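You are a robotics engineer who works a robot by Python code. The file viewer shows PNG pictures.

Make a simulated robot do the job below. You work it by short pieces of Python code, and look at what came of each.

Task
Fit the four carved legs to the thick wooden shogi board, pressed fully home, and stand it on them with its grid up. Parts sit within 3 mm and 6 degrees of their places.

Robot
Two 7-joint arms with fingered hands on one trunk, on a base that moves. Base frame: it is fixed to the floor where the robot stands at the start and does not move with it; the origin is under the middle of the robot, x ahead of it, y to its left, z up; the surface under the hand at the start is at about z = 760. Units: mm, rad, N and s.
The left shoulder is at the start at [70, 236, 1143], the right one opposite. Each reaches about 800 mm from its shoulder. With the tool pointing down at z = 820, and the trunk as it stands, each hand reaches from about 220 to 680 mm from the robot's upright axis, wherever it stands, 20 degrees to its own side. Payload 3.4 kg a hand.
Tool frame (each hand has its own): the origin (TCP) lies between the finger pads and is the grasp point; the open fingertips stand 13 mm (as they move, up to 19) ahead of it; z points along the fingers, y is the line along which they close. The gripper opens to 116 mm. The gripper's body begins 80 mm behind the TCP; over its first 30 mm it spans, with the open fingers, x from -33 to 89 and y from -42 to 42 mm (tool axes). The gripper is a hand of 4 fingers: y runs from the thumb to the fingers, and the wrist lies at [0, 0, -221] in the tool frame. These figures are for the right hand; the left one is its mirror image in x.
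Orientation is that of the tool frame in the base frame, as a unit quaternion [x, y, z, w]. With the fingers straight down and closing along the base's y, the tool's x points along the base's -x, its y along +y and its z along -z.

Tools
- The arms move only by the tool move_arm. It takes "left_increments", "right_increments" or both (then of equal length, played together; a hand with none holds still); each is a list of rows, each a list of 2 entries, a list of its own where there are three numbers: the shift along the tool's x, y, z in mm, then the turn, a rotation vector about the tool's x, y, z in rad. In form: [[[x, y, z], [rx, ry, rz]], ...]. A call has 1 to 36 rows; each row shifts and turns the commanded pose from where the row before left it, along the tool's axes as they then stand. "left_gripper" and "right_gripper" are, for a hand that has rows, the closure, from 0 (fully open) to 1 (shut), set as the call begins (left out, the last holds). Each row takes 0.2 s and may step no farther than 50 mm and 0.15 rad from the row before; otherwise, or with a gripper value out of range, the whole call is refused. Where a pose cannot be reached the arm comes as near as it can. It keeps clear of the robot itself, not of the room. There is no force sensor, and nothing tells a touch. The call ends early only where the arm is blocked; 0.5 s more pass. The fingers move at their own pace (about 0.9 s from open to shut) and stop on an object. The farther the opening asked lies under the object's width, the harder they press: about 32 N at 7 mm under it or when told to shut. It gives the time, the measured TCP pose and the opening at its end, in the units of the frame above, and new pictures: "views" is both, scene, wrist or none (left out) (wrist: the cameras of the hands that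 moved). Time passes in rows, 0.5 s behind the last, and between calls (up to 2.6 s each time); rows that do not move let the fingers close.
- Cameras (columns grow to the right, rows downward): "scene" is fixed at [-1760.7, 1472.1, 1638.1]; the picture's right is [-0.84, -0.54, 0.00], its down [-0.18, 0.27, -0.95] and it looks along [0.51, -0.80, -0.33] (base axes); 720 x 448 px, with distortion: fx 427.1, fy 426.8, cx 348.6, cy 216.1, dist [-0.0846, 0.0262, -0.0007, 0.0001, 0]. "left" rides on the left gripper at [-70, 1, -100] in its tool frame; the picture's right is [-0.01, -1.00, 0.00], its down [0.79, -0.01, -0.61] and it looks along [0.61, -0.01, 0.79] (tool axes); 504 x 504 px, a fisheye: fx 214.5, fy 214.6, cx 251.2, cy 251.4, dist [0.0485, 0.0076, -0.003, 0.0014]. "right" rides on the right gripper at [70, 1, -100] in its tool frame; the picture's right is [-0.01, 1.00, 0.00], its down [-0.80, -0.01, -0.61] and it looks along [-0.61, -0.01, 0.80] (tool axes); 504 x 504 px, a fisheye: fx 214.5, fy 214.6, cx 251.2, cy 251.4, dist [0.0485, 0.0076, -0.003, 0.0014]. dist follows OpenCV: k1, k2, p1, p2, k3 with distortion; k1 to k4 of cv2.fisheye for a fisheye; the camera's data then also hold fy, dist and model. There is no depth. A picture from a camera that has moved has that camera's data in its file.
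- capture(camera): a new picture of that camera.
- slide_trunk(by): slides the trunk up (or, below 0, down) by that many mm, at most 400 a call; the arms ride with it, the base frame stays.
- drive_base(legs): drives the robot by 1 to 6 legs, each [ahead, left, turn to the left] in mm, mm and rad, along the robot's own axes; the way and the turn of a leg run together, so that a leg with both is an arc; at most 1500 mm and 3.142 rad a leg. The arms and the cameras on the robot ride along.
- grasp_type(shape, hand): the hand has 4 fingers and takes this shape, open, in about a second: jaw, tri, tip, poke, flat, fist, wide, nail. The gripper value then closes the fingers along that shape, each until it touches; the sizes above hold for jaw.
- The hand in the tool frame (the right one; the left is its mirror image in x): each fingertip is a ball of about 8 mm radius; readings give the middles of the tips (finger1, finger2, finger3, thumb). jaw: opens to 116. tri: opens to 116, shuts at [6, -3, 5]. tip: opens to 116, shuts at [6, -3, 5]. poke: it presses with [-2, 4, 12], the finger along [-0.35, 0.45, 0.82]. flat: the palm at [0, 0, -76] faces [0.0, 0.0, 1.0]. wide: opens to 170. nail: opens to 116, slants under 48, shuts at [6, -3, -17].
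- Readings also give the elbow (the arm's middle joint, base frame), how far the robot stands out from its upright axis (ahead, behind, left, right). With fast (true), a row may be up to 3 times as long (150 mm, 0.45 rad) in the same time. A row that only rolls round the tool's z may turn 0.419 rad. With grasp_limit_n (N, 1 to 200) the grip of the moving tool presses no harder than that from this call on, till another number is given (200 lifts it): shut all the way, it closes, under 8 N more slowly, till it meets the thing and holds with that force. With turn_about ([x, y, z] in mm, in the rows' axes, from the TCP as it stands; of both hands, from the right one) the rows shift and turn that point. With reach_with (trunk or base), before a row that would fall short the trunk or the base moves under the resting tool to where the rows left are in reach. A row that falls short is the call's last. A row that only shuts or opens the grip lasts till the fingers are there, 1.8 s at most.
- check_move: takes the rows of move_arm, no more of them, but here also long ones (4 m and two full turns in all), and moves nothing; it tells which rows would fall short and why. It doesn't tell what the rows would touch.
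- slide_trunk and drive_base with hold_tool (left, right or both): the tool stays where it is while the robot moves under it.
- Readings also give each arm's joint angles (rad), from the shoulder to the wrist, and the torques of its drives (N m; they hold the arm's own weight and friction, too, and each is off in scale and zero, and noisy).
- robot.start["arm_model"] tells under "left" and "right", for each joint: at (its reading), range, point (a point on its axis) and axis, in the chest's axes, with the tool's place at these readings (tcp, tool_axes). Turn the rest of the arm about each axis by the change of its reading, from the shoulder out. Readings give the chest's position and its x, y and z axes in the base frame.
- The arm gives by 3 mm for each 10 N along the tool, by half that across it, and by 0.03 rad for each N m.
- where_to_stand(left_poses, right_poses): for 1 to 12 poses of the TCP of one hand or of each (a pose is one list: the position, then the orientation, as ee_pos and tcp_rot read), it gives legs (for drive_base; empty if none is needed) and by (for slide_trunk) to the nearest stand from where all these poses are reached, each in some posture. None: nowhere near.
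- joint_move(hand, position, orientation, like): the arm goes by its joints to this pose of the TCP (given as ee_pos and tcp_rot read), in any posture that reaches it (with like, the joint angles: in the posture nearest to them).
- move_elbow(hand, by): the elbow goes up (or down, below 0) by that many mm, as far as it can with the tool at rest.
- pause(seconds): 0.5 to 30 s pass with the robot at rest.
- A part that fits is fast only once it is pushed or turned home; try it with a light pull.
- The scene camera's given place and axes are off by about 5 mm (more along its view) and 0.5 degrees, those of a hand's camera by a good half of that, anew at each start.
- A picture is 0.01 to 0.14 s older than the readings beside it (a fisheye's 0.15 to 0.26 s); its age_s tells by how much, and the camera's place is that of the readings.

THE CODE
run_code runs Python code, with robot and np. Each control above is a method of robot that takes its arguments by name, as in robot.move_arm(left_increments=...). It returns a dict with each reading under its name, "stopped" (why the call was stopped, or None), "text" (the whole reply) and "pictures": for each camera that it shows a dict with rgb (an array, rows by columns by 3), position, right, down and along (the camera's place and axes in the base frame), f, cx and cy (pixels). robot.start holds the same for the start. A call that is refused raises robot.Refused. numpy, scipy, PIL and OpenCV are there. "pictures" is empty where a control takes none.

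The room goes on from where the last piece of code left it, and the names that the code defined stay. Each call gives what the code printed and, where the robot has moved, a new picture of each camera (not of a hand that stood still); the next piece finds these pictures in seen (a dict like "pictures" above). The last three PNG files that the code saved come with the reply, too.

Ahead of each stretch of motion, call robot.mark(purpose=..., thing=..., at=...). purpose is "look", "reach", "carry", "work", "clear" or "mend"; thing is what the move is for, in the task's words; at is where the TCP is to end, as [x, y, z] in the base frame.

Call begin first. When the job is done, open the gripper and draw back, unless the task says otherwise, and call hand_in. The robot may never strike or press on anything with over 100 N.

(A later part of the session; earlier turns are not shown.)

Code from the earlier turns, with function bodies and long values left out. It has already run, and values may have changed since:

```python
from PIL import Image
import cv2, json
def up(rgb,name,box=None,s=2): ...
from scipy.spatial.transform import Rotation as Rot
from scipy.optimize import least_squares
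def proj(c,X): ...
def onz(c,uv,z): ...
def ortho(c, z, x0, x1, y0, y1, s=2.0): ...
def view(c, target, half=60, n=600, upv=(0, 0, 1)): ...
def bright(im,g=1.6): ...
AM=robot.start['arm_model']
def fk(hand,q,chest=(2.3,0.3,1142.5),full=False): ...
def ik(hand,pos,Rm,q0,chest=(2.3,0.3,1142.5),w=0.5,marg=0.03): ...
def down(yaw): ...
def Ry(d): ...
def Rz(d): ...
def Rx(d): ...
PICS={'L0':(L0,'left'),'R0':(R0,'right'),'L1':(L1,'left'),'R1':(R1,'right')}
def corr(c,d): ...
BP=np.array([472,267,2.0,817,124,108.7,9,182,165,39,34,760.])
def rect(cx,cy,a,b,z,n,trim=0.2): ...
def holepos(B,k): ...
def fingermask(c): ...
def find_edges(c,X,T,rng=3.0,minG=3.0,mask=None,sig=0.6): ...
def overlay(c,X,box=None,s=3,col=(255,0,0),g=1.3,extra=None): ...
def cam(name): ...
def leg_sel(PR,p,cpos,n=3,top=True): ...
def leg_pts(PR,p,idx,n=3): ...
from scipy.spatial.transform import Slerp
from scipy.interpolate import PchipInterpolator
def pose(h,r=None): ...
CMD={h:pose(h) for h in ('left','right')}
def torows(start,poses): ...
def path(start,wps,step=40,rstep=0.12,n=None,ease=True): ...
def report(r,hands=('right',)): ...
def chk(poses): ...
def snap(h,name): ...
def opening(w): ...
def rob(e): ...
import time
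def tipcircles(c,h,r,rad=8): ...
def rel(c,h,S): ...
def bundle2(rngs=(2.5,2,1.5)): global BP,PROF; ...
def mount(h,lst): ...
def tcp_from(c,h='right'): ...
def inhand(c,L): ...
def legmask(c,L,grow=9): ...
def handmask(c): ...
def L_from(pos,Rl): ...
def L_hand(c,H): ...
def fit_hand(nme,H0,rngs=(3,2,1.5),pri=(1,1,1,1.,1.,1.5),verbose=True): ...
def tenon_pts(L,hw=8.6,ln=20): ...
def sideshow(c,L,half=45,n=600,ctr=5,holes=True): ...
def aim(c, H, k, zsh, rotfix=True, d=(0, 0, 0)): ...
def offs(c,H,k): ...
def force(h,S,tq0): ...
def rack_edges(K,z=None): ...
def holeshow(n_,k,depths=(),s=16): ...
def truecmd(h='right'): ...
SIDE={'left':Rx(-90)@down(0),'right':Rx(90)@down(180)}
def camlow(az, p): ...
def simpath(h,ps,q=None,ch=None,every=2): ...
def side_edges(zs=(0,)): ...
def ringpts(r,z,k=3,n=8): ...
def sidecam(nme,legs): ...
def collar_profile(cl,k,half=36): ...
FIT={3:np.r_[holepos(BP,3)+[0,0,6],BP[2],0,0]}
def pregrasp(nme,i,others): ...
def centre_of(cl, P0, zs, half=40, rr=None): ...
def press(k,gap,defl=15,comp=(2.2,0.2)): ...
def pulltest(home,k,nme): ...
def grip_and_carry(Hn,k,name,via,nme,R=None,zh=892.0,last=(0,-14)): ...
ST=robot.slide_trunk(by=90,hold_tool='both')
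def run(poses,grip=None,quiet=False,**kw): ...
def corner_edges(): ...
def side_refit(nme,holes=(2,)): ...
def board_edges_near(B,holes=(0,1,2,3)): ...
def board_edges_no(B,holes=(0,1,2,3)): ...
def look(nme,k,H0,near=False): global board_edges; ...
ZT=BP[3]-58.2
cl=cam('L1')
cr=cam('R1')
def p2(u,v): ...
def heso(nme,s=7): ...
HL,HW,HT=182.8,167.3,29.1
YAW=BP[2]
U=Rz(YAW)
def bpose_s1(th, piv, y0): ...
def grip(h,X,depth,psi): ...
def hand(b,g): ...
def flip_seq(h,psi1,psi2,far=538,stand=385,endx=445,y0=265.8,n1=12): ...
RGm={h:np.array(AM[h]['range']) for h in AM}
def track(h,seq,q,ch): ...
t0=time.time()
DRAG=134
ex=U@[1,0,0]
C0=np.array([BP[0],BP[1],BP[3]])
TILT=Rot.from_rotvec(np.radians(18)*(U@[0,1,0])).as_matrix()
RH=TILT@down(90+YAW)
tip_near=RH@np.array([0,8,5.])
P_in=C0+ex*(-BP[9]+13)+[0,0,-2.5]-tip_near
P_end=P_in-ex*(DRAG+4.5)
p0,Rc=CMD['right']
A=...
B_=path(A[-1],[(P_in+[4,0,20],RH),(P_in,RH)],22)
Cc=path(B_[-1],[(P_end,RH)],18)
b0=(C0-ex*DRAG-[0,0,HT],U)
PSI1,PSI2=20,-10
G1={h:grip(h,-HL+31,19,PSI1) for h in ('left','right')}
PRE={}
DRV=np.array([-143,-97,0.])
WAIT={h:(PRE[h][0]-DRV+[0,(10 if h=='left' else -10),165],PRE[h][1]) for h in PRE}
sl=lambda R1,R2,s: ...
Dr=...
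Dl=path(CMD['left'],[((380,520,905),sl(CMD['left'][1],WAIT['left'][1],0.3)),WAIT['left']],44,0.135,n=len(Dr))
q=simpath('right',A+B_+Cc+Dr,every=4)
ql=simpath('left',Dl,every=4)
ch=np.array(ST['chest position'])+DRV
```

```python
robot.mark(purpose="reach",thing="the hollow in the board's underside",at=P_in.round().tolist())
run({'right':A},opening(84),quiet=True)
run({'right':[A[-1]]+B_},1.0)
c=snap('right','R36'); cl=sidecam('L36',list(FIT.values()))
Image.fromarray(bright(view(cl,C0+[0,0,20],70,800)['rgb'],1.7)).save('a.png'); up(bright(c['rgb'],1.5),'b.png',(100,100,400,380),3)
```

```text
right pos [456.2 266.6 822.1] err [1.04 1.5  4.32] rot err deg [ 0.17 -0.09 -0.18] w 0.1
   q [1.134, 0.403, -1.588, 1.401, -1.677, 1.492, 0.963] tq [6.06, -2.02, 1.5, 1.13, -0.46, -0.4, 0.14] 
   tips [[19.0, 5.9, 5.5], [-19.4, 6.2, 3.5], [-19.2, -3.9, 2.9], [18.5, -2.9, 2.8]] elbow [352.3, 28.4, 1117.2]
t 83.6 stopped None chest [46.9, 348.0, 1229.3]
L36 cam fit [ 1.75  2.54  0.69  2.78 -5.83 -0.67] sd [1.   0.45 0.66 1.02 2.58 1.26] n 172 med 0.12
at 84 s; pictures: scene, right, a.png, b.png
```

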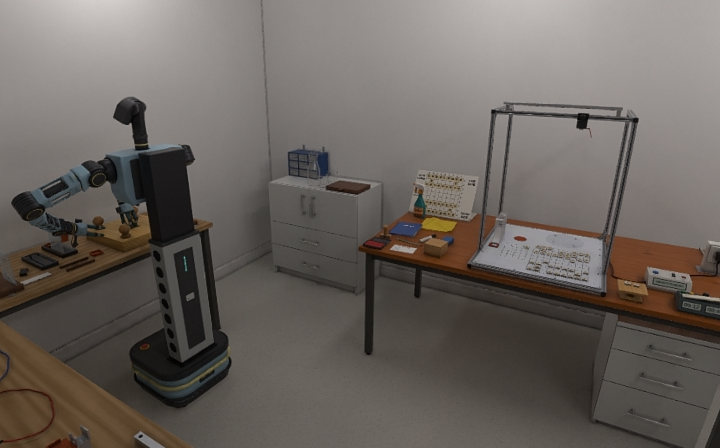

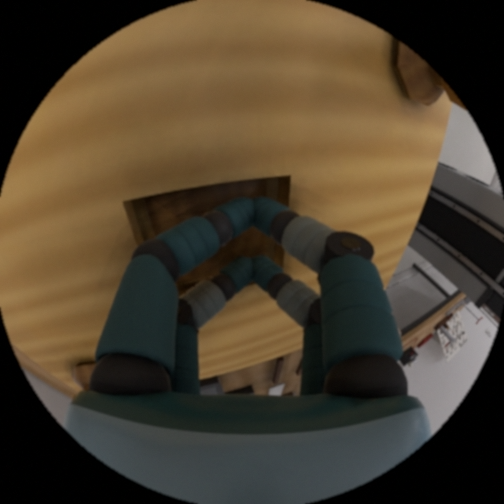

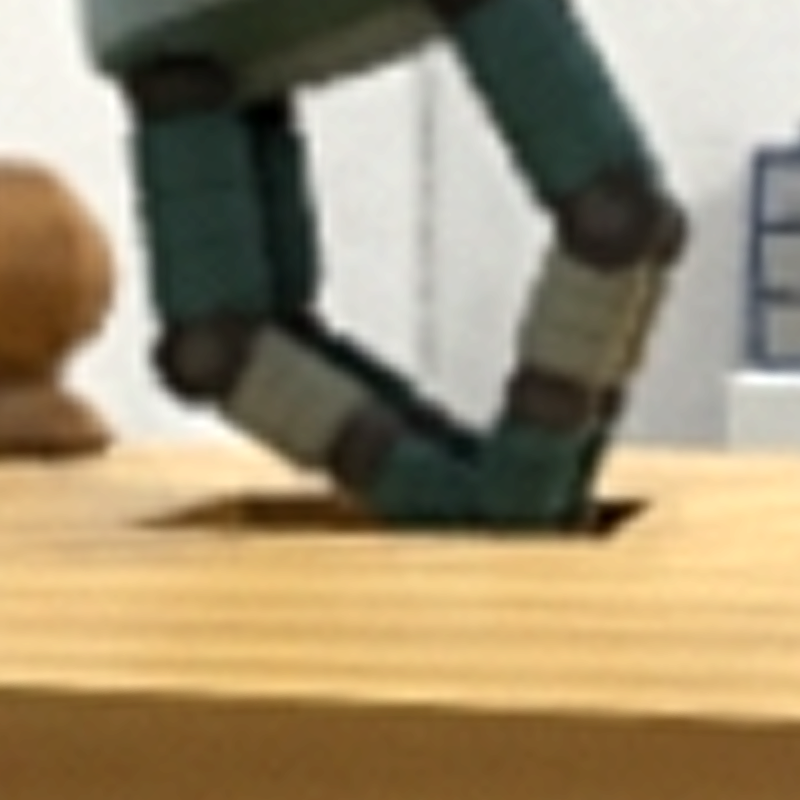

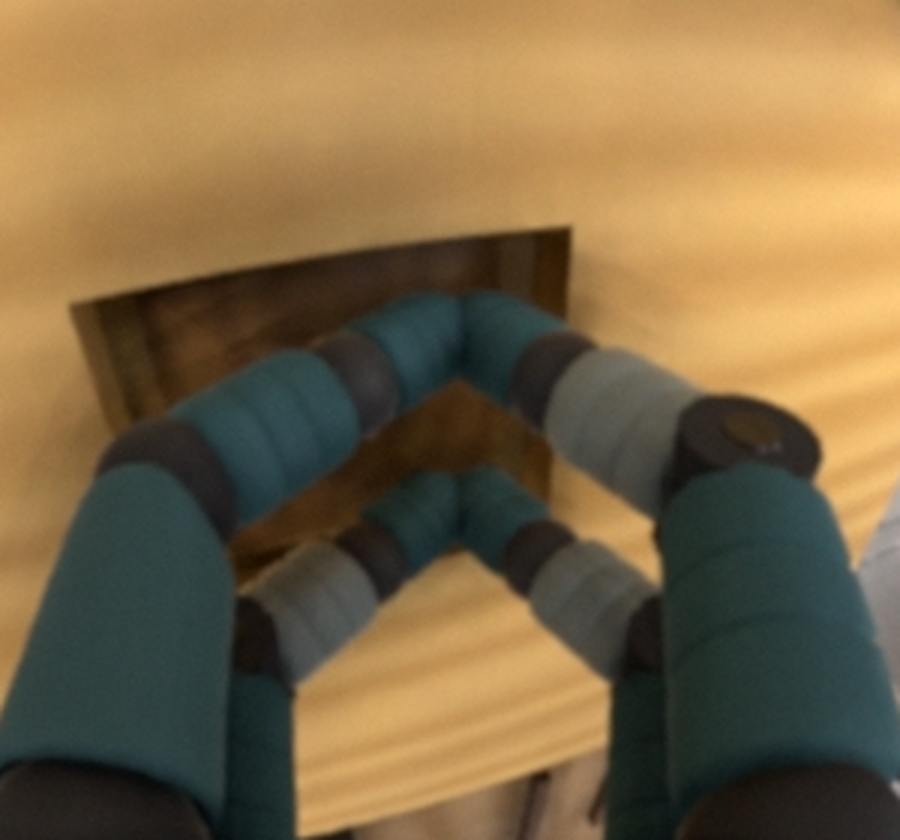

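```python
p0,Rc=CMD['right']; P_end=p0-ex*(DRAG+8)+[0,0,-2.5]
ps=[(p0-ex*5+[0,0,-1.5],Rc),(p0-ex*12+[0,0,-2.5],Rc)]; ps+=path(ps[-1],[(P_end,Rc)],17)
robot.mark(purpose="work",thing="slide the shogi board until its near end overhangs the table",at=P_end.round().tolist())
run({'right':ps})
c=snap('right','R37'); cl=snap('left','L37'); up(bright(cl['rgb'],1.4)[::-1,::-1],'l.png',None,2)
```

```text
right pos [321.3 261.  820.7] err [8.03 1.56 5.42] rot err deg [ 0.25 -0.5  -0.27] w 0.1
   q [1.059, 0.621, -1.696, 1.979, -1.829, 1.424, 1.351] tq [0.47, -1.66, -4.41, 4.74, 3.83, 0.43, 0.21] 
   tips [[19.3, 4.8, 4.0], [-18.6, 4.9, 4.0], [-18.9, -4.0, 3.0], [18.5, -4.3, 3.9]] elbow [320.9, -27.3, 1107.8]
t 86.4 stopped None chest [52.0, 347.9, 1230.4]
at 86 s; pictures: scene, right, l.png
```

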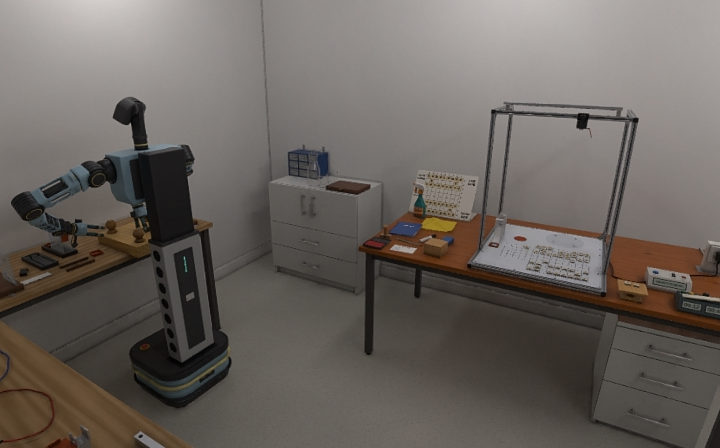

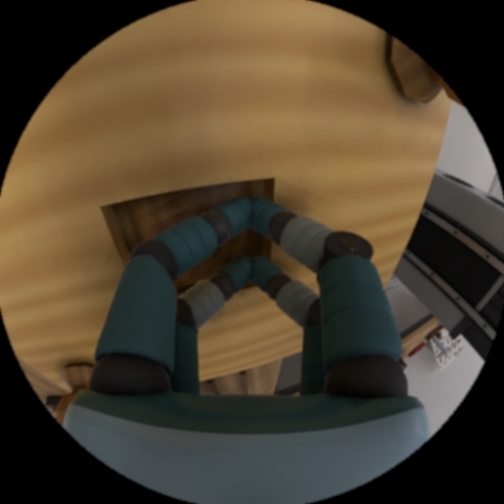

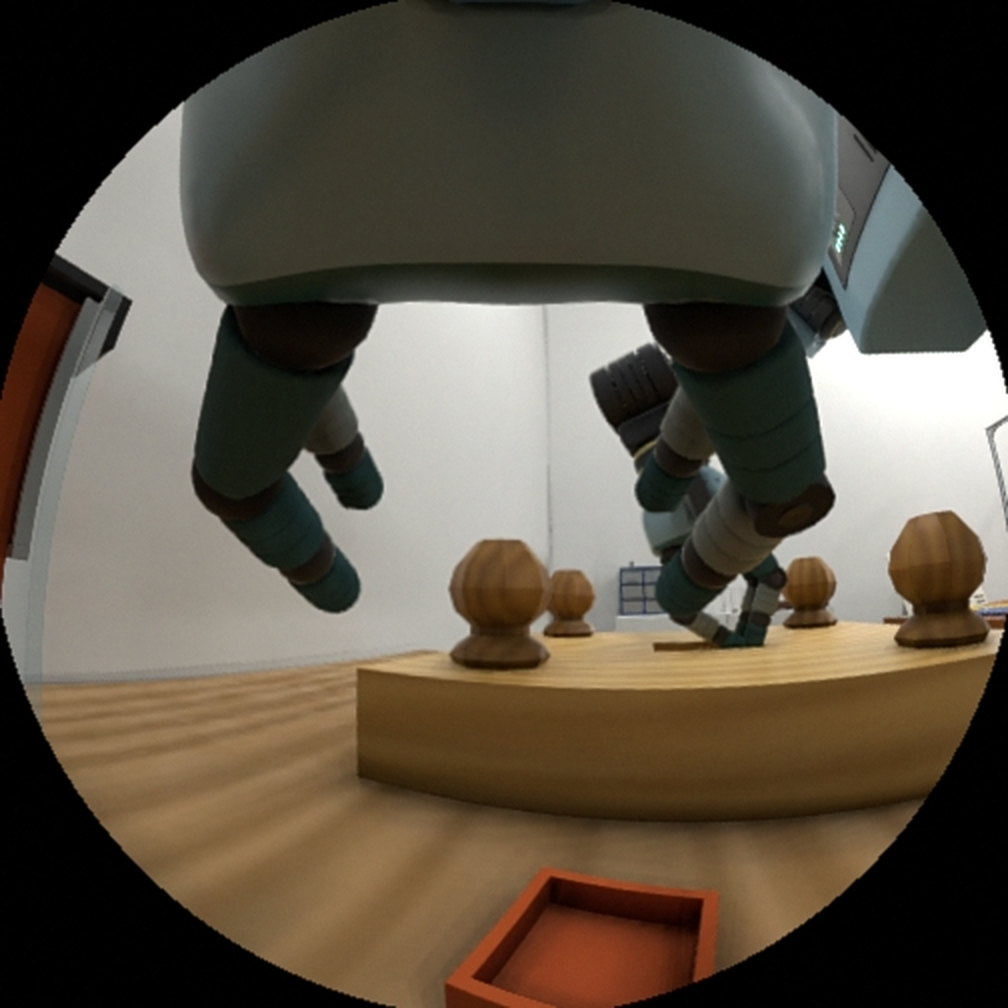

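```python
p0,Rc=CMD['right']
Dr=[(p0+ex*9+[0,0,4],Rc)]; Dr+=path(Dr[-1],[(p0+ex*16+[0,0,30],Rc),(np.array([385,262,940.]),sl(Rc,PRE['right'][1],0.12))],36)
Dl=path(CMD['left'],[((368,560,915),sl(CMD['left'][1],PRE['left'][1],0.33))],n=len(Dr))
print(len(Dr),max(np.linalg.norm(r[1]) for r in torows(CMD['left'],Dl))); r=chk({'right':Dr,'left':Dl})
simpath('left',Dl,every=2); simpath('right',Dr,every=2)
```

```text
6 0.10601252520339283
every row is in reach
left fingertips at the last pose, as now bent (base frame): [[335.0, 552.0, 873.0], [321.0, 535.0, 904.0], [405.0, 559.0, 953.0], [419.0, 576.0, 922.0]]
right fingertips at the last pose, as now bent (base frame): [[383.0, 243.0, 936.0], [377.0, 280.0, 940.0], [386.0, 282.0, 940.0], [392.0, 245.0, 936.0]]
0 [418. 497. 879.] [ 0.3   1.33 -1.12  1.99 -0.3   0.41 -0.59] 0.0 elbow [ 157.  843. 1148.] wrist [346. 687. 967.] cam [379. 610. 854.]
2 [396. 525. 895.] [ 0.09  1.47 -0.99  2.05  0.04  0.48 -1.15] 0.0 elbow [ 139.  853. 1181.] wrist [314. 715. 973.] cam [367. 640. 867.]
4 [374. 553. 911.] [ 0.06  1.61 -1.06  2.08  0.34  0.62 -1.64] 0.0 elbow [ 133.  858. 1217.] wrist [284. 744. 978.] cam [355. 670. 882.]
5 [368. 560. 915.] [ 0.07  1.64 -1.1   2.08  0.38  0.66 -1.74] 0.0 elbow [ 132.  858. 1225.] wrist [277. 752. 979.] cam [352. 678. 887.]
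0 [322. 260. 819.] [ 1.11  0.61 -1.75  1.96 -1.79  1.38  1.34] 0.0 elbow [ 331.  -23. 1119.] wrist [ 391.  263. 1030.] cam [356. 191. 914.]
2 [338. 260. 868.] [ 1.26  0.65 -1.76  2.05 -1.69  1.38  1.35] 0.0 elbow [ 341.  -32. 1155.] wrist [ 398.  258. 1081.] cam [369. 189. 962.]
4 [373. 262. 926.] [ 1.42  0.73 -1.72  2.13 -1.62  1.37  1.26] 0.0 elbow [ 339.  -50. 1194.] wrist [ 408.  243. 1144.] cam [ 398.  184. 1017.]
5 [385. 262. 940.] [ 1.46  0.74 -1.71  2.14 -1.6   1.36  1.22] 0.0 elbow [ 338.  -53. 1204.] wrist [ 414.  239. 1158.] cam [ 408.  183. 1030.]
at 86 s; pictures: scene
```

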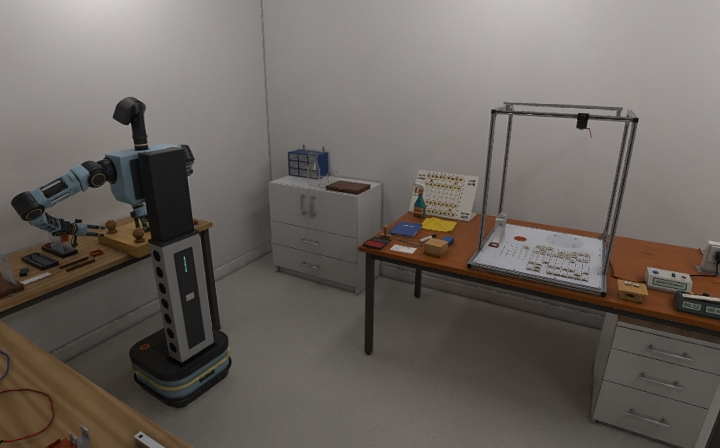

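```python
robot.mark(purpose="clear",thing="shogi board",at=[385,262,940])
run({'right':Dr,'left':Dl})
robot.mark(purpose="reach",thing="near corners of the shogi board",at=[242,165,940])
ST=robot.drive_base(legs=[[-138,-95,0]]); print(ST['stopped'],ST['robot x, y, heading'],ST['chest position'],ST['chest axes'])
for h in CMD:
    d=truecmd(h); print(h,d,pose(h)[0]); CMD[h]=(d,pose(h)[1])
cr=snap('right','R38'); cl=snap('left','L38')
up(bright(cr['rgb'],1.3),'r.png',None,2); up(bright(cl['rgb'],1.3),'l.png',None,2)
```

```text
right pos [386.2 261.5 939.6] err [ 1.2 -0.5 -0.4] rot err deg [ 0.06  0.1  -0.22] w 0.1
   q [1.255, 0.745, -1.484, 2.126, -1.686, 1.503, 1.206] tq [7.44, -1.56, 4.84, 1.81, 0.13, -0.11, 0.15] 
   tips [[19.3, 4.8, 4.0], [-18.6, 4.9, 4.0], [-18.9, -4.0, 3.0], [18.5, -4.3, 3.9]] elbow [325.7, -54.4, 1164.1]
left pos [368.9 559.1 915.1] err [ 0.9 -0.9  0.1] rot err deg [-0.07 -0.03  0.01] w 84.5
   q [-0.04, 1.655, -0.99, 2.091, 0.408, 0.667, -1.761] tq [2.76, 4.54, 3.82, 1.82, 0.19, 0.7, 0.01] 
   tips [[-19.1, 49.5, 5.1], [18.3, 49.7, 5.5], [19.1, -50.5, 5.5], [-19.1, -49.5, 4.7]] elbow [132.3, 857.5, 1227.5]
t 88.7 stopped None chest [48.2, 346.9, 1229.4]
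None [-93.1, 251.2, -0.002] [-92.3, 252.1, 1228.1] [[1.0, -0.0018, -0.0007], [0.0018, 1.0, -0.0002], [0.0007, 0.0002, 1.0]]
left [228.87 464.36 914.57] [228.2 464.  914.6]
right [247.31 167.48 940.14] [247.2 166.9 941.4]
at 91 s; pictures: scene, right, left, r.png, l.png
```

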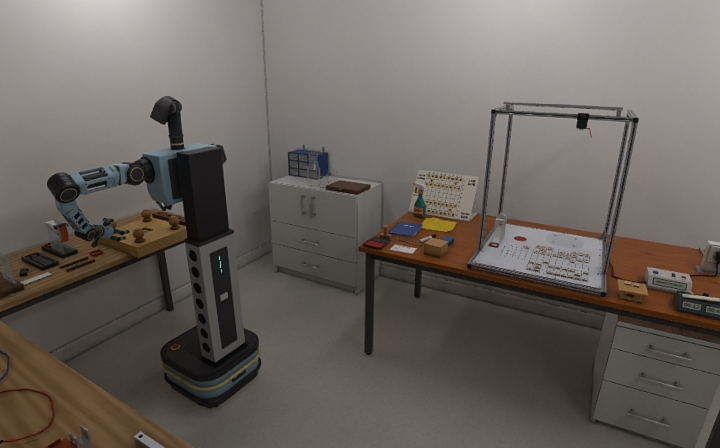

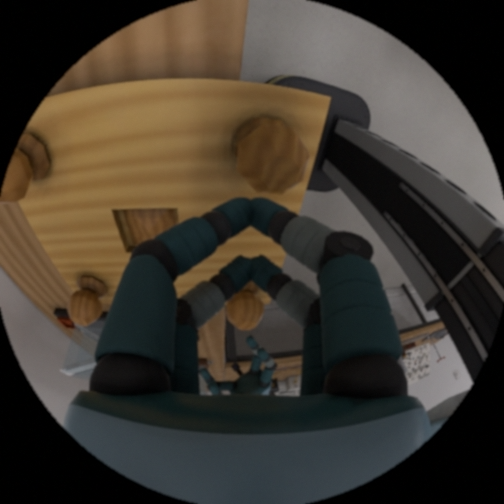

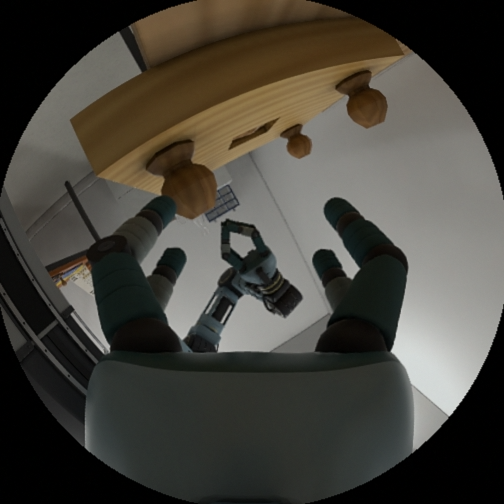

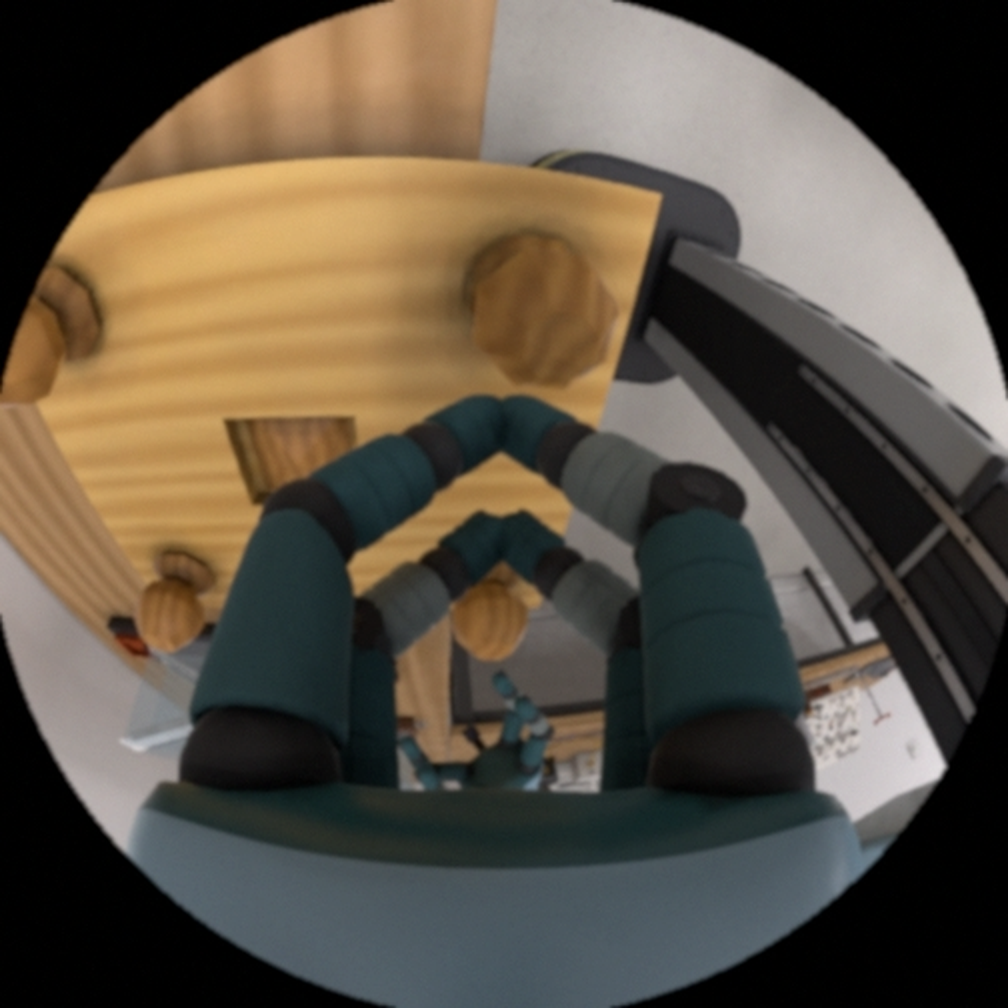

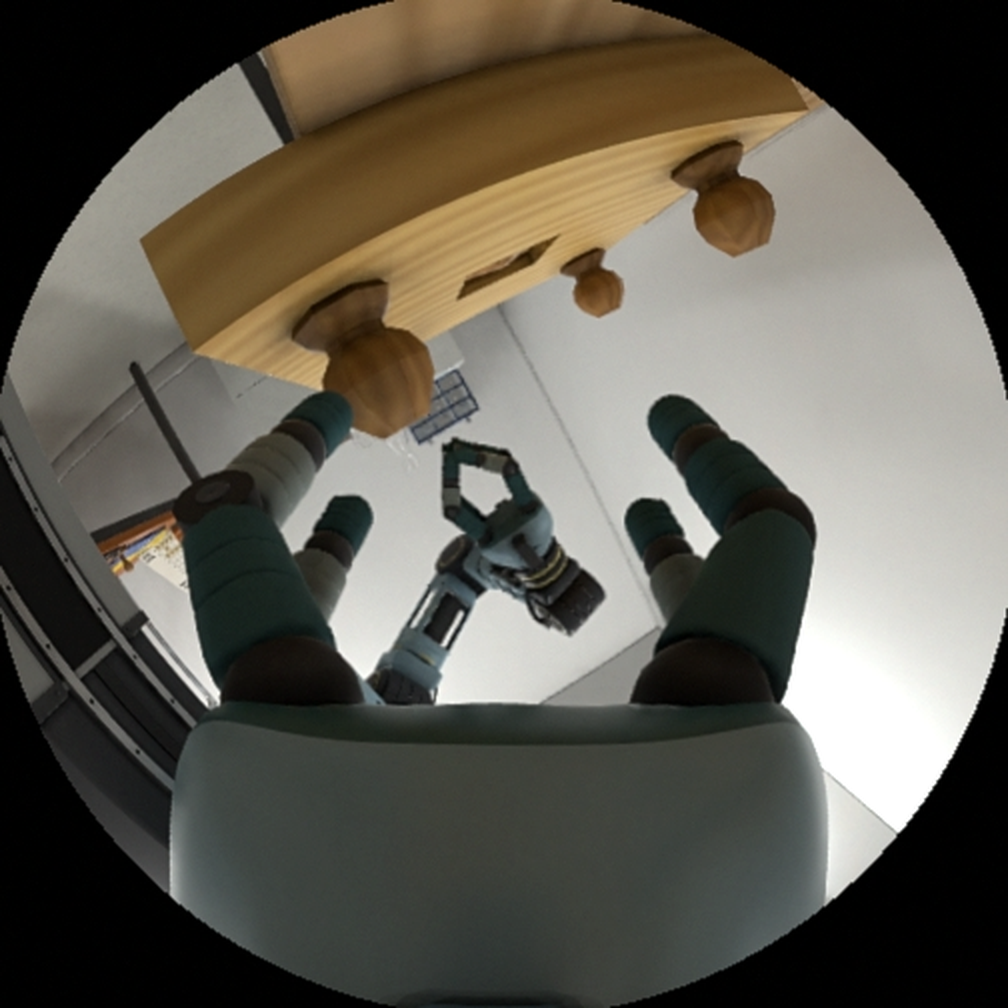

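```python
PROF2=np.array([[0,24.3],[5,26.8],[11,23.5],[19,15.3],[24,15.3],[32,24.8],[42,27.8],[53.5,25.2],[70.8,12.85]])
LEGXY=[(sx*BP[4],sy*BP[5]) for sx,sy in [(-1,-1),(1,-1),(-1,1),(1,1)]]
def board_model(b,cpos,legs=True,n=30):
    # visible edge samples in board coordinates (origin: middle of the slab, z toward the legs)
    cb=b[1].T@(cpos-b[0]); Hh=np.array([HL,HW,HT]); X=[];T=[]
    for ax in range(3):
        o=[i for i in range(3) if i!=ax]
        for s0 in (-1,1):
            for s1 in (-1,1):
                if cb[o[0]]*s0>Hh[o[0]] or cb[o[1]]*s1>Hh[o[1]]:
                    for t in np.linspace(-0.95,0.95,n if ax<2 else 8):
                        p=np.zeros(3); p[ax]=t*Hh[ax]; p[o[0]]=s0*Hh[o[0]]; p[o[1]]=s1*Hh[o[1]]; X.append(p); T.append(np.eye(3)[ax])
    if cb[2]>HT+15:
        E=np.array(rect(0,0,BP[9],BP[10],HT,6,0.12)); X+=list(E[:,:3]); T+=list(E[:,3:])
    X=np.array(X);T=np.array(T); nb=len(X)
    if legs:
        for x,y in LEGXY:
            p=np.array([x,y,HT,0,0,0.]); Xl,Tl=leg_pts(PROF2,p,leg_sel(PROF2,p,cb,2),2); X=np.vstack([X,Xl]); T=np.vstack([T,Tl])
    v=cb-X; D=np.linalg.norm(v,axis=1); v/=D[:,None]; Q=X[:,None]+np.arange(3,500,4.)[None,:,None]*v[:,None]; near=np.arange(3,500,4.)[None]<D[:,None]
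    hid=((abs(Q)<Hh-0.5).all(2)&near).any(1)
    for x,y in LEGXY: hid|=((np.hypot(Q[...,0]-x,Q[...,1]-y)<np.interp(Q[...,2]-HT,PROF2[:,0],PROF2[:,1],left=-1,right=-1)-1)&near).any(1)
    w=np.r_[np.ones(nb),np.full(len(X)-nb,0.5)]
    return X[~hid],T[~hid],w[~hid]
def bmove(b,x): return b[0]+x[:3],Rot.from_rotvec(np.radians(x[3:])).as_matrix()@b[1]
def fit_board(b,names,pri=(10,10,10,3,3,3),rngs=(12,8,5,3,2,2),show='a.png'):
    x=np.zeros(6+6*len(names)); ms=[fingermask(PICS[n][0]) for n in names]
    for rg in rngs:
        O=[]; bb=bmove(b,x[:6])
        for i,n_ in enumerate(names):
            c=corr(cam(n_),x[6+6*i:12+6*i]); X,T,w=board_model(bb,c['position']); q,n,ok,G=find_edges(c,X@bb[1].T+bb[0],T@bb[1].T,rg,3,ms[i],sig=max(0.6,rg/8)); O.append((X[ok],q[ok],n[ok],w[ok]))
        def f(x):
            bb=bmove(b,x[:6]); r=[x[:6]/np.array(pri)]
            for i,n_ in enumerate(names):
                X,q,n,w=O[i]; c=corr(cam(n_),x[6+6*i:12+6*i]); r.append(0.6*w*rob(((proj(c,X@bb[1].T+bb[0])-q)*n).sum(1)/max(0.5,rg/3))); r.append(x[6+6*i:12+6*i]/[1.3,1.3,1.3,3,3,3])
            return np.concatenate(r)
        x=least_squares(f,x,max_nfev=20).x
    bb=bmove(b,x[:6]); ims=[]
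    for i,n_ in enumerate(names):
        c=corr(cam(n_),x[6+6*i:12+6*i]); X,q,n,w=O[i]; e=((proj(c,X@bb[1].T+bb[0])-q)*n).sum(1); print(n_,len(e),'med',np.median(abs(e)).round(2),x[6+6*i:12+6*i])
        Xa=board_model(bb,c['position'])[0]; ims.append(overlay(c,Xa@bb[1].T+bb[0],None,2))
    print('board',bb[0],'euler zyx-ish',np.degrees(Rot.from_matrix(bb[1]@b[1].T).as_rotvec()),'axes X',bb[1][:,0].round(4).tolist(),'Y',bb[1][:,1].round(4).tolist())
    if show: Image.fromarray(np.hstack(ims)).save(show)
    return bb
b1=fit_board((C0-ex*126-[0,0,HT],U),['R38','L38'],pri=(10,10,1,0.1,0.1,3))
```

```text
R38 197 med 0.34 [ 1.11 -1.44  1.   -1.3  -3.55 -0.56]
L38 285 med 0.25 [ 1.75  0.4  -0.04  2.56 -3.03  0.08]
board [345.48 259.71 789.14] euler zyx-ish [ 0.03 -0.04 -0.46] axes X [0.9995, 0.0317, 0.0007] Y [-0.0317, 0.9995, 0.0005]
at 91 s; pictures: none, as the robot has not moved
```

```python
YAW=1.82; U=Rz(YAW); ex=U@[1,0,0]; ey=U@[0,1,0]; b0=(np.array([345.5,259.7,ZT+HT]),U)
def bpose_s1(th,back):
    e=b0[0]+U@[HL-back,0,-HT]; R=U@Ry(th); return e+R@[-HL,0,HT],R
PSI1,PSI2=22,-10
G1={h:grip(h,-HL+30,18,PSI1) for h in ('left','right')}
for h in G1:
    p,R=hand(b0,G1[h]); PRE[h]=(p-55*R[:,2],R); g=G1[h]; tips=[g[0]+g[1]@[sx*19,0,4] for sx in(-1,1)]
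    print(h,p,PRE[h][0],'tips from edges',[(round(t[0]+HL,1),round(HW-abs(t[1]),1)) for t in tips])
Rr0,Rr1=CMD['right'][1],PRE['right'][1]; Rl0,Rl1=CMD['left'][1],PRE['left'][1]
Er=path(CMD['right'],[((268,120,958),sl(Rr0,Rr1,0.3)),((238,62,925),sl(Rr0,Rr1,0.65)),((186,42,850),sl(Rr0,Rr1,0.93)),PRE['right']],44,0.135)
El=path(CMD['left'],[((185,478,880),sl(Rl0,Rl1,0.6)),((166,468,820),sl(Rl0,Rl1,0.95)),PRE['left']],n=len(Er))
print(len(Er)); qr=simpath('right',Er); ql=simpath('left',El,every=3); r=chk({'right':Er,'left':El})
```

```text
left [188.04 404.07 788.9 ] [165.82 454.39 788.9 ] tips from edges [(np.float64(49.1), np.float64(14.6)), (np.float64(13.9), np.float64(28.8))]
right [197.52 105.62 788.9 ] [178.55  54.   788.9 ] tips from edges [(np.float64(13.9), np.float64(28.8)), (np.float64(49.1), np.float64(14.6))]
16
0 [252. 162. 944.] [ 1.37  0.79 -1.59  2.16 -1.66  1.4   1.17] 0.0 elbow [ 182. -160. 1185.] wrist [ 271.  131. 1163.] cam [ 273.   80. 1032.]
2 [264. 140. 955.] [ 1.33  1.03 -1.56  2.32 -1.79  1.22  0.99] 0.0 elbow [ 136. -204. 1190.] wrist [ 246.   79. 1167.] cam [ 277.   48. 1034.]
4 [268. 118. 958.] [ 1.12  1.29 -1.42  2.44 -1.91  0.99  0.75] 0.0 elbow [  70. -239. 1187.] wrist [ 217.   25. 1152.] cam [ 276.   17. 1025.]
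6 [261.  93. 950.] [ 0.84  1.55 -1.33  2.48 -1.92  0.58  0.41] 0.0 elbow [   4. -258. 1211.] wrist [ 185.  -31. 1117.] cam [ 267.  -16. 1004.]
8 [246.  70. 934.] [ 0.73  1.7  -1.47  2.41 -1.14  0.17 -0.7 ] 0.0 elbow [ -28. -260. 1235.] wrist [ 155.  -84. 1065.] cam [254. -45. 974.]
10 [226.  55. 912.] [ 0.83  1.67 -1.8   2.23  0.27  0.4  -2.41] 0.0 elbow [ -30. -260. 1223.] wrist [ 129. -123. 1002.] cam [239. -64. 937.]
12 [196.  44. 875.] [ 0.28  1.5  -1.45  1.94  0.42  0.8  -2.81] 0.0 elbow [  -9. -255. 1184.] wrist [ 105. -153.  920.] cam [217. -76. 887.]
14 [180.  48. 812.] [-0.27  1.08 -0.8   1.5  -0.01  1.09 -2.7 ] 0.0 elbow [ -45. -216. 1081.] wrist [ 101. -158.  820.] cam [210. -70. 814.]
15 [179.  54. 789.] [-0.35  0.86 -0.57  1.34 -0.29  1.2  -2.58] 0.0 elbow [ -67. -182. 1041.] wrist [ 102. -154.  789.] cam [210. -64. 789.]
0 [226. 466. 914.] [ 0.    1.64 -1.03  2.08  0.4   0.68 -1.79] 0.0 elbow [ -11.  762. 1224.] wrist [134. 658. 976.] cam [212. 584. 886.]
3 [209. 474. 907.] [ 0.05  1.62 -1.17  2.03  0.46  0.79 -2.12] 0.0 elbow [ -14.  762. 1217.] wrist [112. 667. 956.] cam [205. 593. 882.]
6 [194. 477. 893.] [ 0.    1.55 -1.19  1.94  0.47  0.9  -2.4 ] 0.0 elbow [ -15.  761. 1198.] wrist [ 95. 672. 928.] cam [200. 598. 872.]
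9 [181. 478. 873.] [-0.16  1.45 -1.06  1.83  0.41  0.99 -2.62] 0.0 elbow [ -21.  756. 1169.] wrist [ 83. 675. 894.] cam [195. 598. 859.]
12 [168. 472. 838.] [-0.49  1.18 -0.64  1.64  0.09  1.07 -2.66] 0.0 elbow [ -62.  734. 1111.] wrist [ 74. 672. 845.] cam [188. 592. 832.]
15 [166. 454. 789.] [-0.55  0.66 -0.2   1.38 -0.57  1.25 -2.44] 0.0 elbow [-116.  650. 1026.] wrist [ 76. 657. 789.] cam [189. 574. 789.]
every row is in reach
left fingertips at the last pose, as now bent (base frame): [[185.0, 458.0, 739.0], [151.0, 442.0, 739.0], [151.0, 442.0, 839.0], [185.0, 458.0, 839.0]]
right fingertips at the last pose, as now bent (base frame): [[198.0, 51.0, 784.0], [162.0, 65.0, 784.0], [162.0, 64.0, 793.0], [198.0, 50.0, 793.0]]
at 91 s; pictures: scene
```

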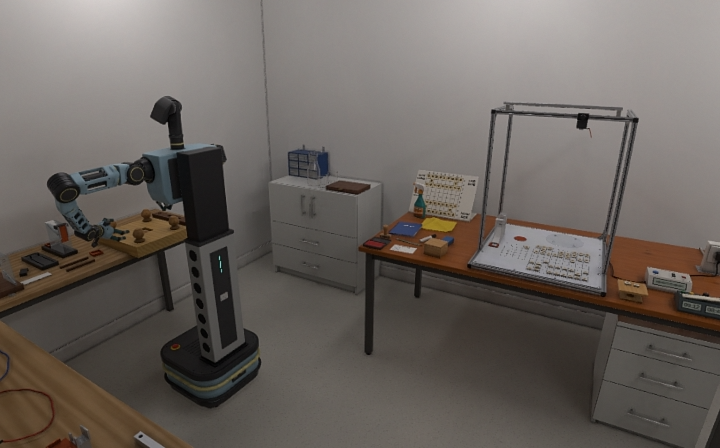

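```python
def rr(psi,al,yaw): return Rz(YAW-psi)@Rx(al)@down(yaw)
Er=path(CMD['right'],[((240,105,938),rr(-25,22,90)),((205,50,905),rr(-22,50,120)),((182,42,838),rr(0,78,158)),PRE['right']],44,0.135)
El=path(CMD['left'],[((185,478,880),sl(Rl0,Rl1,0.55)),((166,468,820),sl(Rl0,Rl1,0.92)),PRE['left']],n=len(Er))
print(len(Er)); qr=simpath('right',Er); r=chk({'right':Er,'left':El})
def handpts(h,p,R,w):
    sx=1 if h=='right' else -1; pts=[]
    for x in (-19,19):
        for s in (-1,1): pts+=[[x,s*(w/2+8),5,8.5],[x,s*(w/2*0.55+38),-30,12],[x,s*30,-75,14]]
    pts+=[[0,0,-100,42],[0,0,-160,42],[0,0,-221,50],[sx*70,0,-100,22]]; pts=np.array(pts,float); return pts[:,:3]@R.T+p,pts[:,3]
def boxd(P_,c,R,hh): q=abs((P_-c)@R)-hh; return np.linalg.norm(np.maximum(q,0),axis=1)+np.minimum(q.max(1),0)
OBST={'table':(np.array([524.,500,745]),Rz(2.3),np.array([290,640,15])),'device':(np.array([590.,610,842]),Rz(2.3),np.array([103,47,84])),'rack':(np.array([490.,-34.4,773]),Rz(2.3),np.array([190,30,13])),'tray':(np.array([393.,513,768]),Rz(0),np.array([32,32,9]))}
def clear(h,ps,w,b=None):
    out={}
    for p,R in ps:
        P_,rad=handpts(h,p,R,w); d={k:(boxd(P_,*o)-rad).min() for k,o in OBST.items()}
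        if b is not None:
            d['board']=(boxd(P_,b[0],b[1],np.array([HL,HW,HT]))-rad).min()
            Q=(P_-b[0])@b[1]; d['legs']=min((np.linalg.norm(Q-[x,y,HT+hh],axis=1)-rad-r_).min() for x,y in LEGXY for hh,r_ in ((2,27.5),(43,29.5)))
        for k,v in d.items(): out[k]=round(min(out.get(k,1e9),float(v)),1)
    return out
print(clear('right',Er,90,b0),clear('left',El,90,b0))
for h in G1: print(clear(h,path(PRE[h],[hand(b0,G1[h])],10),90,b0),clear(h,[hand(b0,G1[h])],58,b0))
```

```text
19
0 [247. 155. 940.] [ 1.35  0.82 -1.58  2.14 -1.63  1.4   1.11] 0.0 elbow [ 177. -164. 1182.] wrist [ 276.  123. 1157.] cam [ 273.   73. 1026.]
2 [242. 113. 939.] [ 1.27  1.08 -1.53  2.2  -1.53  1.27  0.66] 0.0 elbow [ 122. -213. 1184.] wrist [ 277.   47. 1147.] cam [ 284.   23. 1009.]
4 [232.  84. 933.] [ 1.08  1.27 -1.41  2.18 -1.37  1.17  0.18] 0.0 elbow [  71. -238. 1182.] wrist [ 275.  -18. 1125.] cam [287. -12. 985.]
6 [216.  60. 919.] [ 0.87  1.38 -1.3   2.09 -1.14  1.12 -0.33] 0.0 elbow [  40. -248. 1183.] wrist [ 271.  -75. 1086.] cam [284. -36. 952.]
8 [203.  49. 902.] [ 0.69  1.39 -1.23  1.96 -0.94  1.12 -0.79] 0.0 elbow [  30. -249. 1175.] wrist [ 267. -112. 1040.] cam [281. -44. 919.]
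10 [193.  45. 880.] [ 0.45  1.43 -1.17  1.9  -0.69  1.   -1.27] 0.0 elbow [  13. -251. 1174.] wrist [ 231. -143.  991.] cam [266. -52. 890.]
12 [185.  43. 855.] [ 0.22  1.35 -1.08  1.74 -0.45  1.03 -1.75] 0.0 elbow [   6. -246. 1148.] wrist [ 203. -165.  929.] cam [255. -58. 856.]
14 [181.  42. 830.] [-0.01  1.2  -0.91  1.56 -0.33  1.13 -2.1 ] 0.0 elbow [  -9. -232. 1109.] wrist [ 174. -175.  872.] cam [244. -62. 828.]
16 [179.  48. 807.] [-0.31  1.01 -0.6   1.47 -0.35  1.14 -2.35] 0.0 elbow [ -52. -207. 1069.] wrist [ 130. -168.  827.] cam [225. -66. 807.]
18 [179.  54. 789.] [-0.45  0.7  -0.28  1.34 -0.57  1.27 -2.42] 0.0 elbow [ -94. -154. 1022.] wrist [ 102. -154.  789.] cam [210. -64. 789.]
every row is in reach
left fingertips at the last pose, as now bent (base frame): [[186.0, 458.0, 739.0], [151.0, 442.0, 739.0], [151.0, 442.0, 839.0], [186.0, 458.0, 839.0]]
right fingertips at the last pose, as now bent (base frame): [[198.0, 51.0, 784.0], [162.0, 65.0, 784.0], [162.0, 64.0, 793.0], [197.0, 51.0, 793.0]]
{'table': 32.7, 'device': 407.4, 'rack': 48.3, 'tray': 332.2, 'board': 23.4, 'legs': 44.2} {'table': 28.4, 'device': 209.3, 'rack': 470.0, 'tray': 152.4, 'board': 21.5, 'legs': 55.2}
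{'table': 13.8, 'device': 257.5, 'rack': 415.3, 'tray': 127.8, 'board': 15.4, 'legs': 8.1} {'table': 13.8, 'device': 257.5, 'rack': 414.7, 'tray': 127.8, 'board': -0.6, 'legs': 6.4}
{'table': 16.6, 'device': 521.7, 'rack': 48.3, 'tray': 395.9, 'board': 15.4, 'legs': 8.1} {'table': 16.6, 'device': 521.7, 'rack': 48.3, 'tray': 395.3, 'board': -0.6, 'legs': 6.4}
at 91 s; pictures: scene
```

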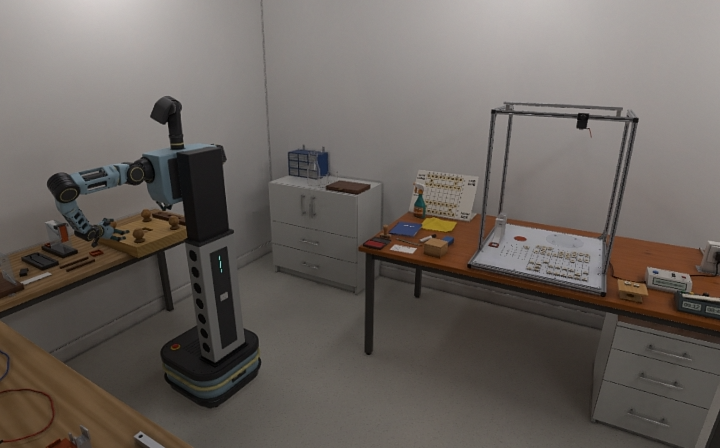

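```python
robot.mark(purpose="reach",thing="near corners of the shogi board",at=hand(b0,G1['right'])[0].round().tolist())
run({'right':Er,'left':El},opening(82))
cr=snap('right','R39'); cl=snap('left','L39')
bb=fit_board(b0,['R39','L39'],pri=(5,5,3,0.5,0.5,1),rngs=(8,5,3,2))
```

```text
right pos [178.9  54.1 789.2] err [0.35 0.1  0.3 ] rot err deg [ 0.19  0.13 -0.18] w 83.4
   q [0.119, 1.052, -1.346, 1.34, 0.243, 1.196, -2.908] tq [2.57, 4.33, 0.97, 2.08, 0.24, 0.46, 0.15] 
   tips [[19.2, 48.7, 4.8], [-20.4, 48.8, 4.9], [-19.4, -49.4, 5.0], [19.2, -50.1, 4.6]] elbow [4.1, -208.0, 1071.6]
left pos [165.7 453.3 789.8] err [-0.12 -1.09  0.9 ] rot err deg [-0.03  0.16  0.01] w 84.1
   q [-0.093, 1.059, -1.127, 1.386, 0.204, 1.173, -2.92] tq [1.85, 3.62, 2.08, 1.58, 0.25, 0.72, 0.04] 
   tips [[-19.1, 48.0, 4.9], [18.7, 49.1, 4.9], [19.0, -49.3, 4.9], [-19.6, -49.0, 5.5]] elbow [-21.9, 714.3, 1073.2]
t 95.7 stopped None chest [-92.2, 251.9, 1228.2]
R39 88 med 0.19 [ 0.33 -0.15  0.27 -0.04 -0.51  0.96]
L39 89 med 0.25 [ 0.41  0.13  0.47  0.64 -1.17  0.53]
board [348.03 261.48 788.41] euler zyx-ish [-0.02  0.08  0.08] axes X [0.9994, 0.0332, -0.0014] Y [-0.0332, 0.9994, -0.0003]
at 96 s; pictures: scene, right, left
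```

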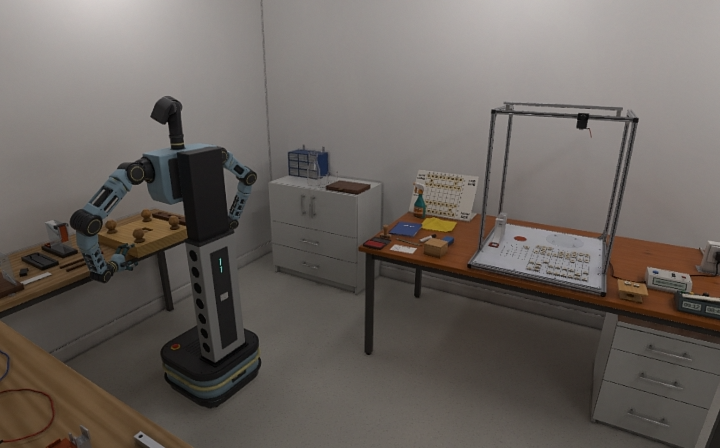

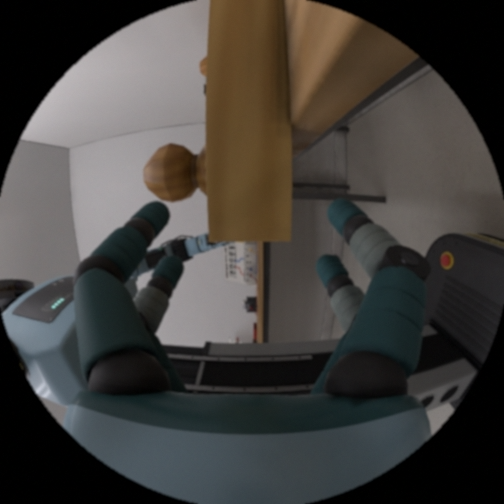

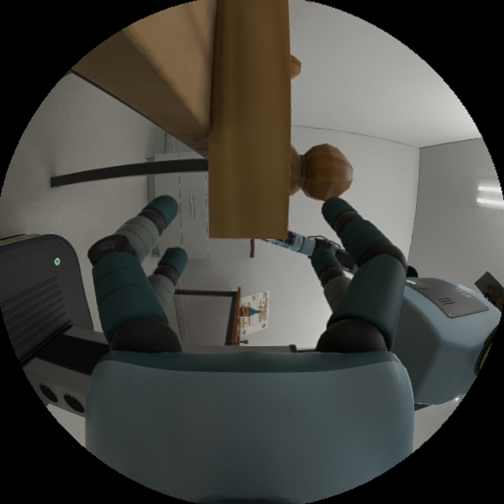

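```python
YAW=1.88; U=Rz(YAW); ex=U@[1,0,0]; ey=U@[0,1,0]; b0=(np.array([347.5,261.2,788.6]),U); ZT=b0[0][2]-HT
FAR=(b0[0]+U@[HL,0,0])[0]; BACK=FAR-385; print(FAR,BACK)
def s1_board(th):
    s=min(1,th/66); return bpose_s1(th,BACK*(0.45*s*s*(3-2*s)+0.55*np.sin(s*np.pi/2)**3))
for th in range(0,91,6):
    b=s1_board(th); print(th,(b[0]+b[1]@[HL,0,-HT])[0].round(),hand(b,G1['left'])[0].round(),hand(b,G1['right'])[0].round())
def s2_board(th,bs,endx=445):
    s=(th-90)/90; z=PchipInterpolator([90,100,118,140,165,180],[ZT+HL+14,ZT+HL+17,ZT+HL+16,ZT+HL+2,ZT+158,ZT+125])(th)
    c=bs[0]+ex*(endx-bs[0][0])*s; return np.array([c[0],c[1],float(z)]),U@Ry(th)
bs=s1_board(90); G2={h:grip(h,0,26,PSI2) for h in G1}
seq={h:[hand(b0,G1[h])]+[hand(s1_board(th),G1[h]) for th in range(10,91,10)]+[hand(bs,grip(h,-HL+30,-8,PSI1)),hand(bs,grip(h,-70,-8,5)),hand(bs,G2[h])]+[hand(s2_board(th,bs),G2[h]) for th in range(90,181,15)] for h in G1}
for h in seq: seq[h].append((seq[h][-1][0]-[0,0,25],seq[h][-1][1]))
r=chk(seq)
```

```text
530.2016039500709 145.20160395007088
0 530.0 [190. 405. 789.] [200. 107. 789.]
6 528.0 [193. 406. 824.] [203. 107. 824.]
12 523.0 [196. 406. 858.] [206. 107. 858.]
18 513.0 [198. 406. 891.] [207. 107. 891.]
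24 498.0 [198. 406. 923.] [208. 107. 923.]
30 480.0 [199. 406. 953.] [209. 107. 953.]
36 459.0 [199. 406. 980.] [209. 107. 980.]
42 437.0 [ 202.  406. 1006.] [ 212.  107. 1006.]
48 417.0 [ 209.  406. 1028.] [ 219.  108. 1028.]
54 400.0 [ 222.  406. 1048.] [ 231.  108. 1048.]
60 389.0 [ 242.  407. 1065.] [ 251.  109. 1065.]
66 385.0 [ 270.  408. 1078.] [ 280.  110. 1078.]
72 385.0 [ 304.  409. 1088.] [ 314.  111. 1088.]
78 385.0 [ 339.  410. 1094.] [ 349.  112. 1094.]
84 385.0 [ 374.  411. 1096.] [ 384.  113. 1096.]
90 385.0 [ 409.  413. 1095.] [ 419.  114. 1095.]
right hand would fall short: row 21 (row 21: the arm is stretched; short by 9.0 mm and 0.0 rad; the last pose is in reach with the trunk moved by -100.0 mm; with reach_with the robot looks for a place from which the rows are in reach)
left fingertips at the last pose, as now bent (base frame): [[423.0, 397.0, 908.0], [460.0, 405.0, 908.0], [460.0, 405.0, 810.0], [423.0, 397.0, 810.0]]
right fingertips at the last pose, as now bent (base frame): [[431.0, 131.0, 908.0], [469.0, 126.0, 908.0], [469.0, 126.0, 810.0], [431.0, 131.0, 809.0]]
at 96 s; pictures: scene
```

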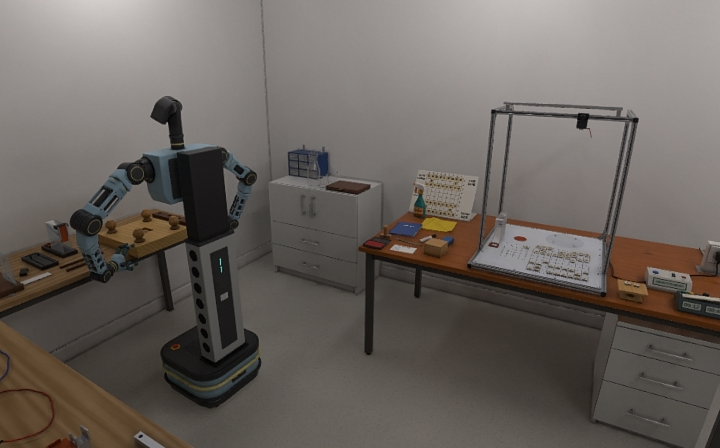

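```python
robot.mark(purpose="reach",thing="near corners of the shogi board",at=hand(b0,G1['right'])[0].round().tolist())
run({h:path(CMD[h],[hand(b0,G1[h])],n=4) for h in G1})
snap('right','R40'); snap('left','L40'); bb=fit_board(b0,['R40','L40'],pri=(5,5,3,0.5,0.5,1),rngs=(5,3,2),show=None)
for h,n_ in (('left','L40'),('right','R40')):
    p,R=pose(h); print(h,[((p+R@np.array(t)-bb[0])@bb[1]+[HL,0,0]).round(1).tolist() for t in ST[h+'_fingertips']])
```

```text
left pos [190.2 405.  788.3] err [ 0.32 -0.41 -0.3 ] rot err deg [-0.03  0.16 -0.05] w 84.1
   q [-0.045, 0.977, -1.119, 1.435, 0.173, 1.031, -2.897] tq [2.36, 3.01, 2.59, 3.09, 0.27, 0.63, 0.0] 
   tips [[-19.1, 48.0, 4.9], [18.7, 49.1, 4.9], [19.0, -49.3, 4.9], [-19.6, -49.0, 5.5]] elbow [-17.6, 697.1, 1054.7]
right pos [198.3 107.3 788.3] err [-1.38  0.33 -0.3 ] rot err deg [ 0.2   0.21 -0.16] w 83.4
   q [0.147, 0.972, -1.325, 1.401, 0.225, 1.047, -2.897] tq [3.06, 3.28, 1.23, 2.36, 0.2, 0.42, 0.18] 
   tips [[19.2, 48.7, 4.8], [-20.4, 48.8, 4.9], [-19.4, -49.4, 5.0], [19.2, -50.1, 4.6]] elbow [11.2, -196.5, 1057.8]
t 97.1 stopped None chest [-92.1, 251.9, 1228.2]
R40 58 med 0.27 [ 0.22 -0.07 -0.81 -0.66 -0.36  0.37]
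L40 53 med 0.51 [ 0.23  0.47 -0.69  0.01 -0.37  0.24]
board [347.38 260.84 788.6 ] euler zyx-ish [-0.04  0.06 -0.18] axes X [0.9996, 0.0297, -0.001] Y [-0.0297, 0.9996, -0.0007]
left [[49.4, 151.4, -48.4], [14.4, 137.2, -49.4], [14.3, 137.1, 49.0], [50.3, 151.0, 48.6]]
right [[48.7, -151.6, -49.3], [12.0, -136.6, -49.3], [13.2, -137.4, 48.9], [48.9, -152.2, 49.5]]
at 97 s; pictures: scene, right, left
```

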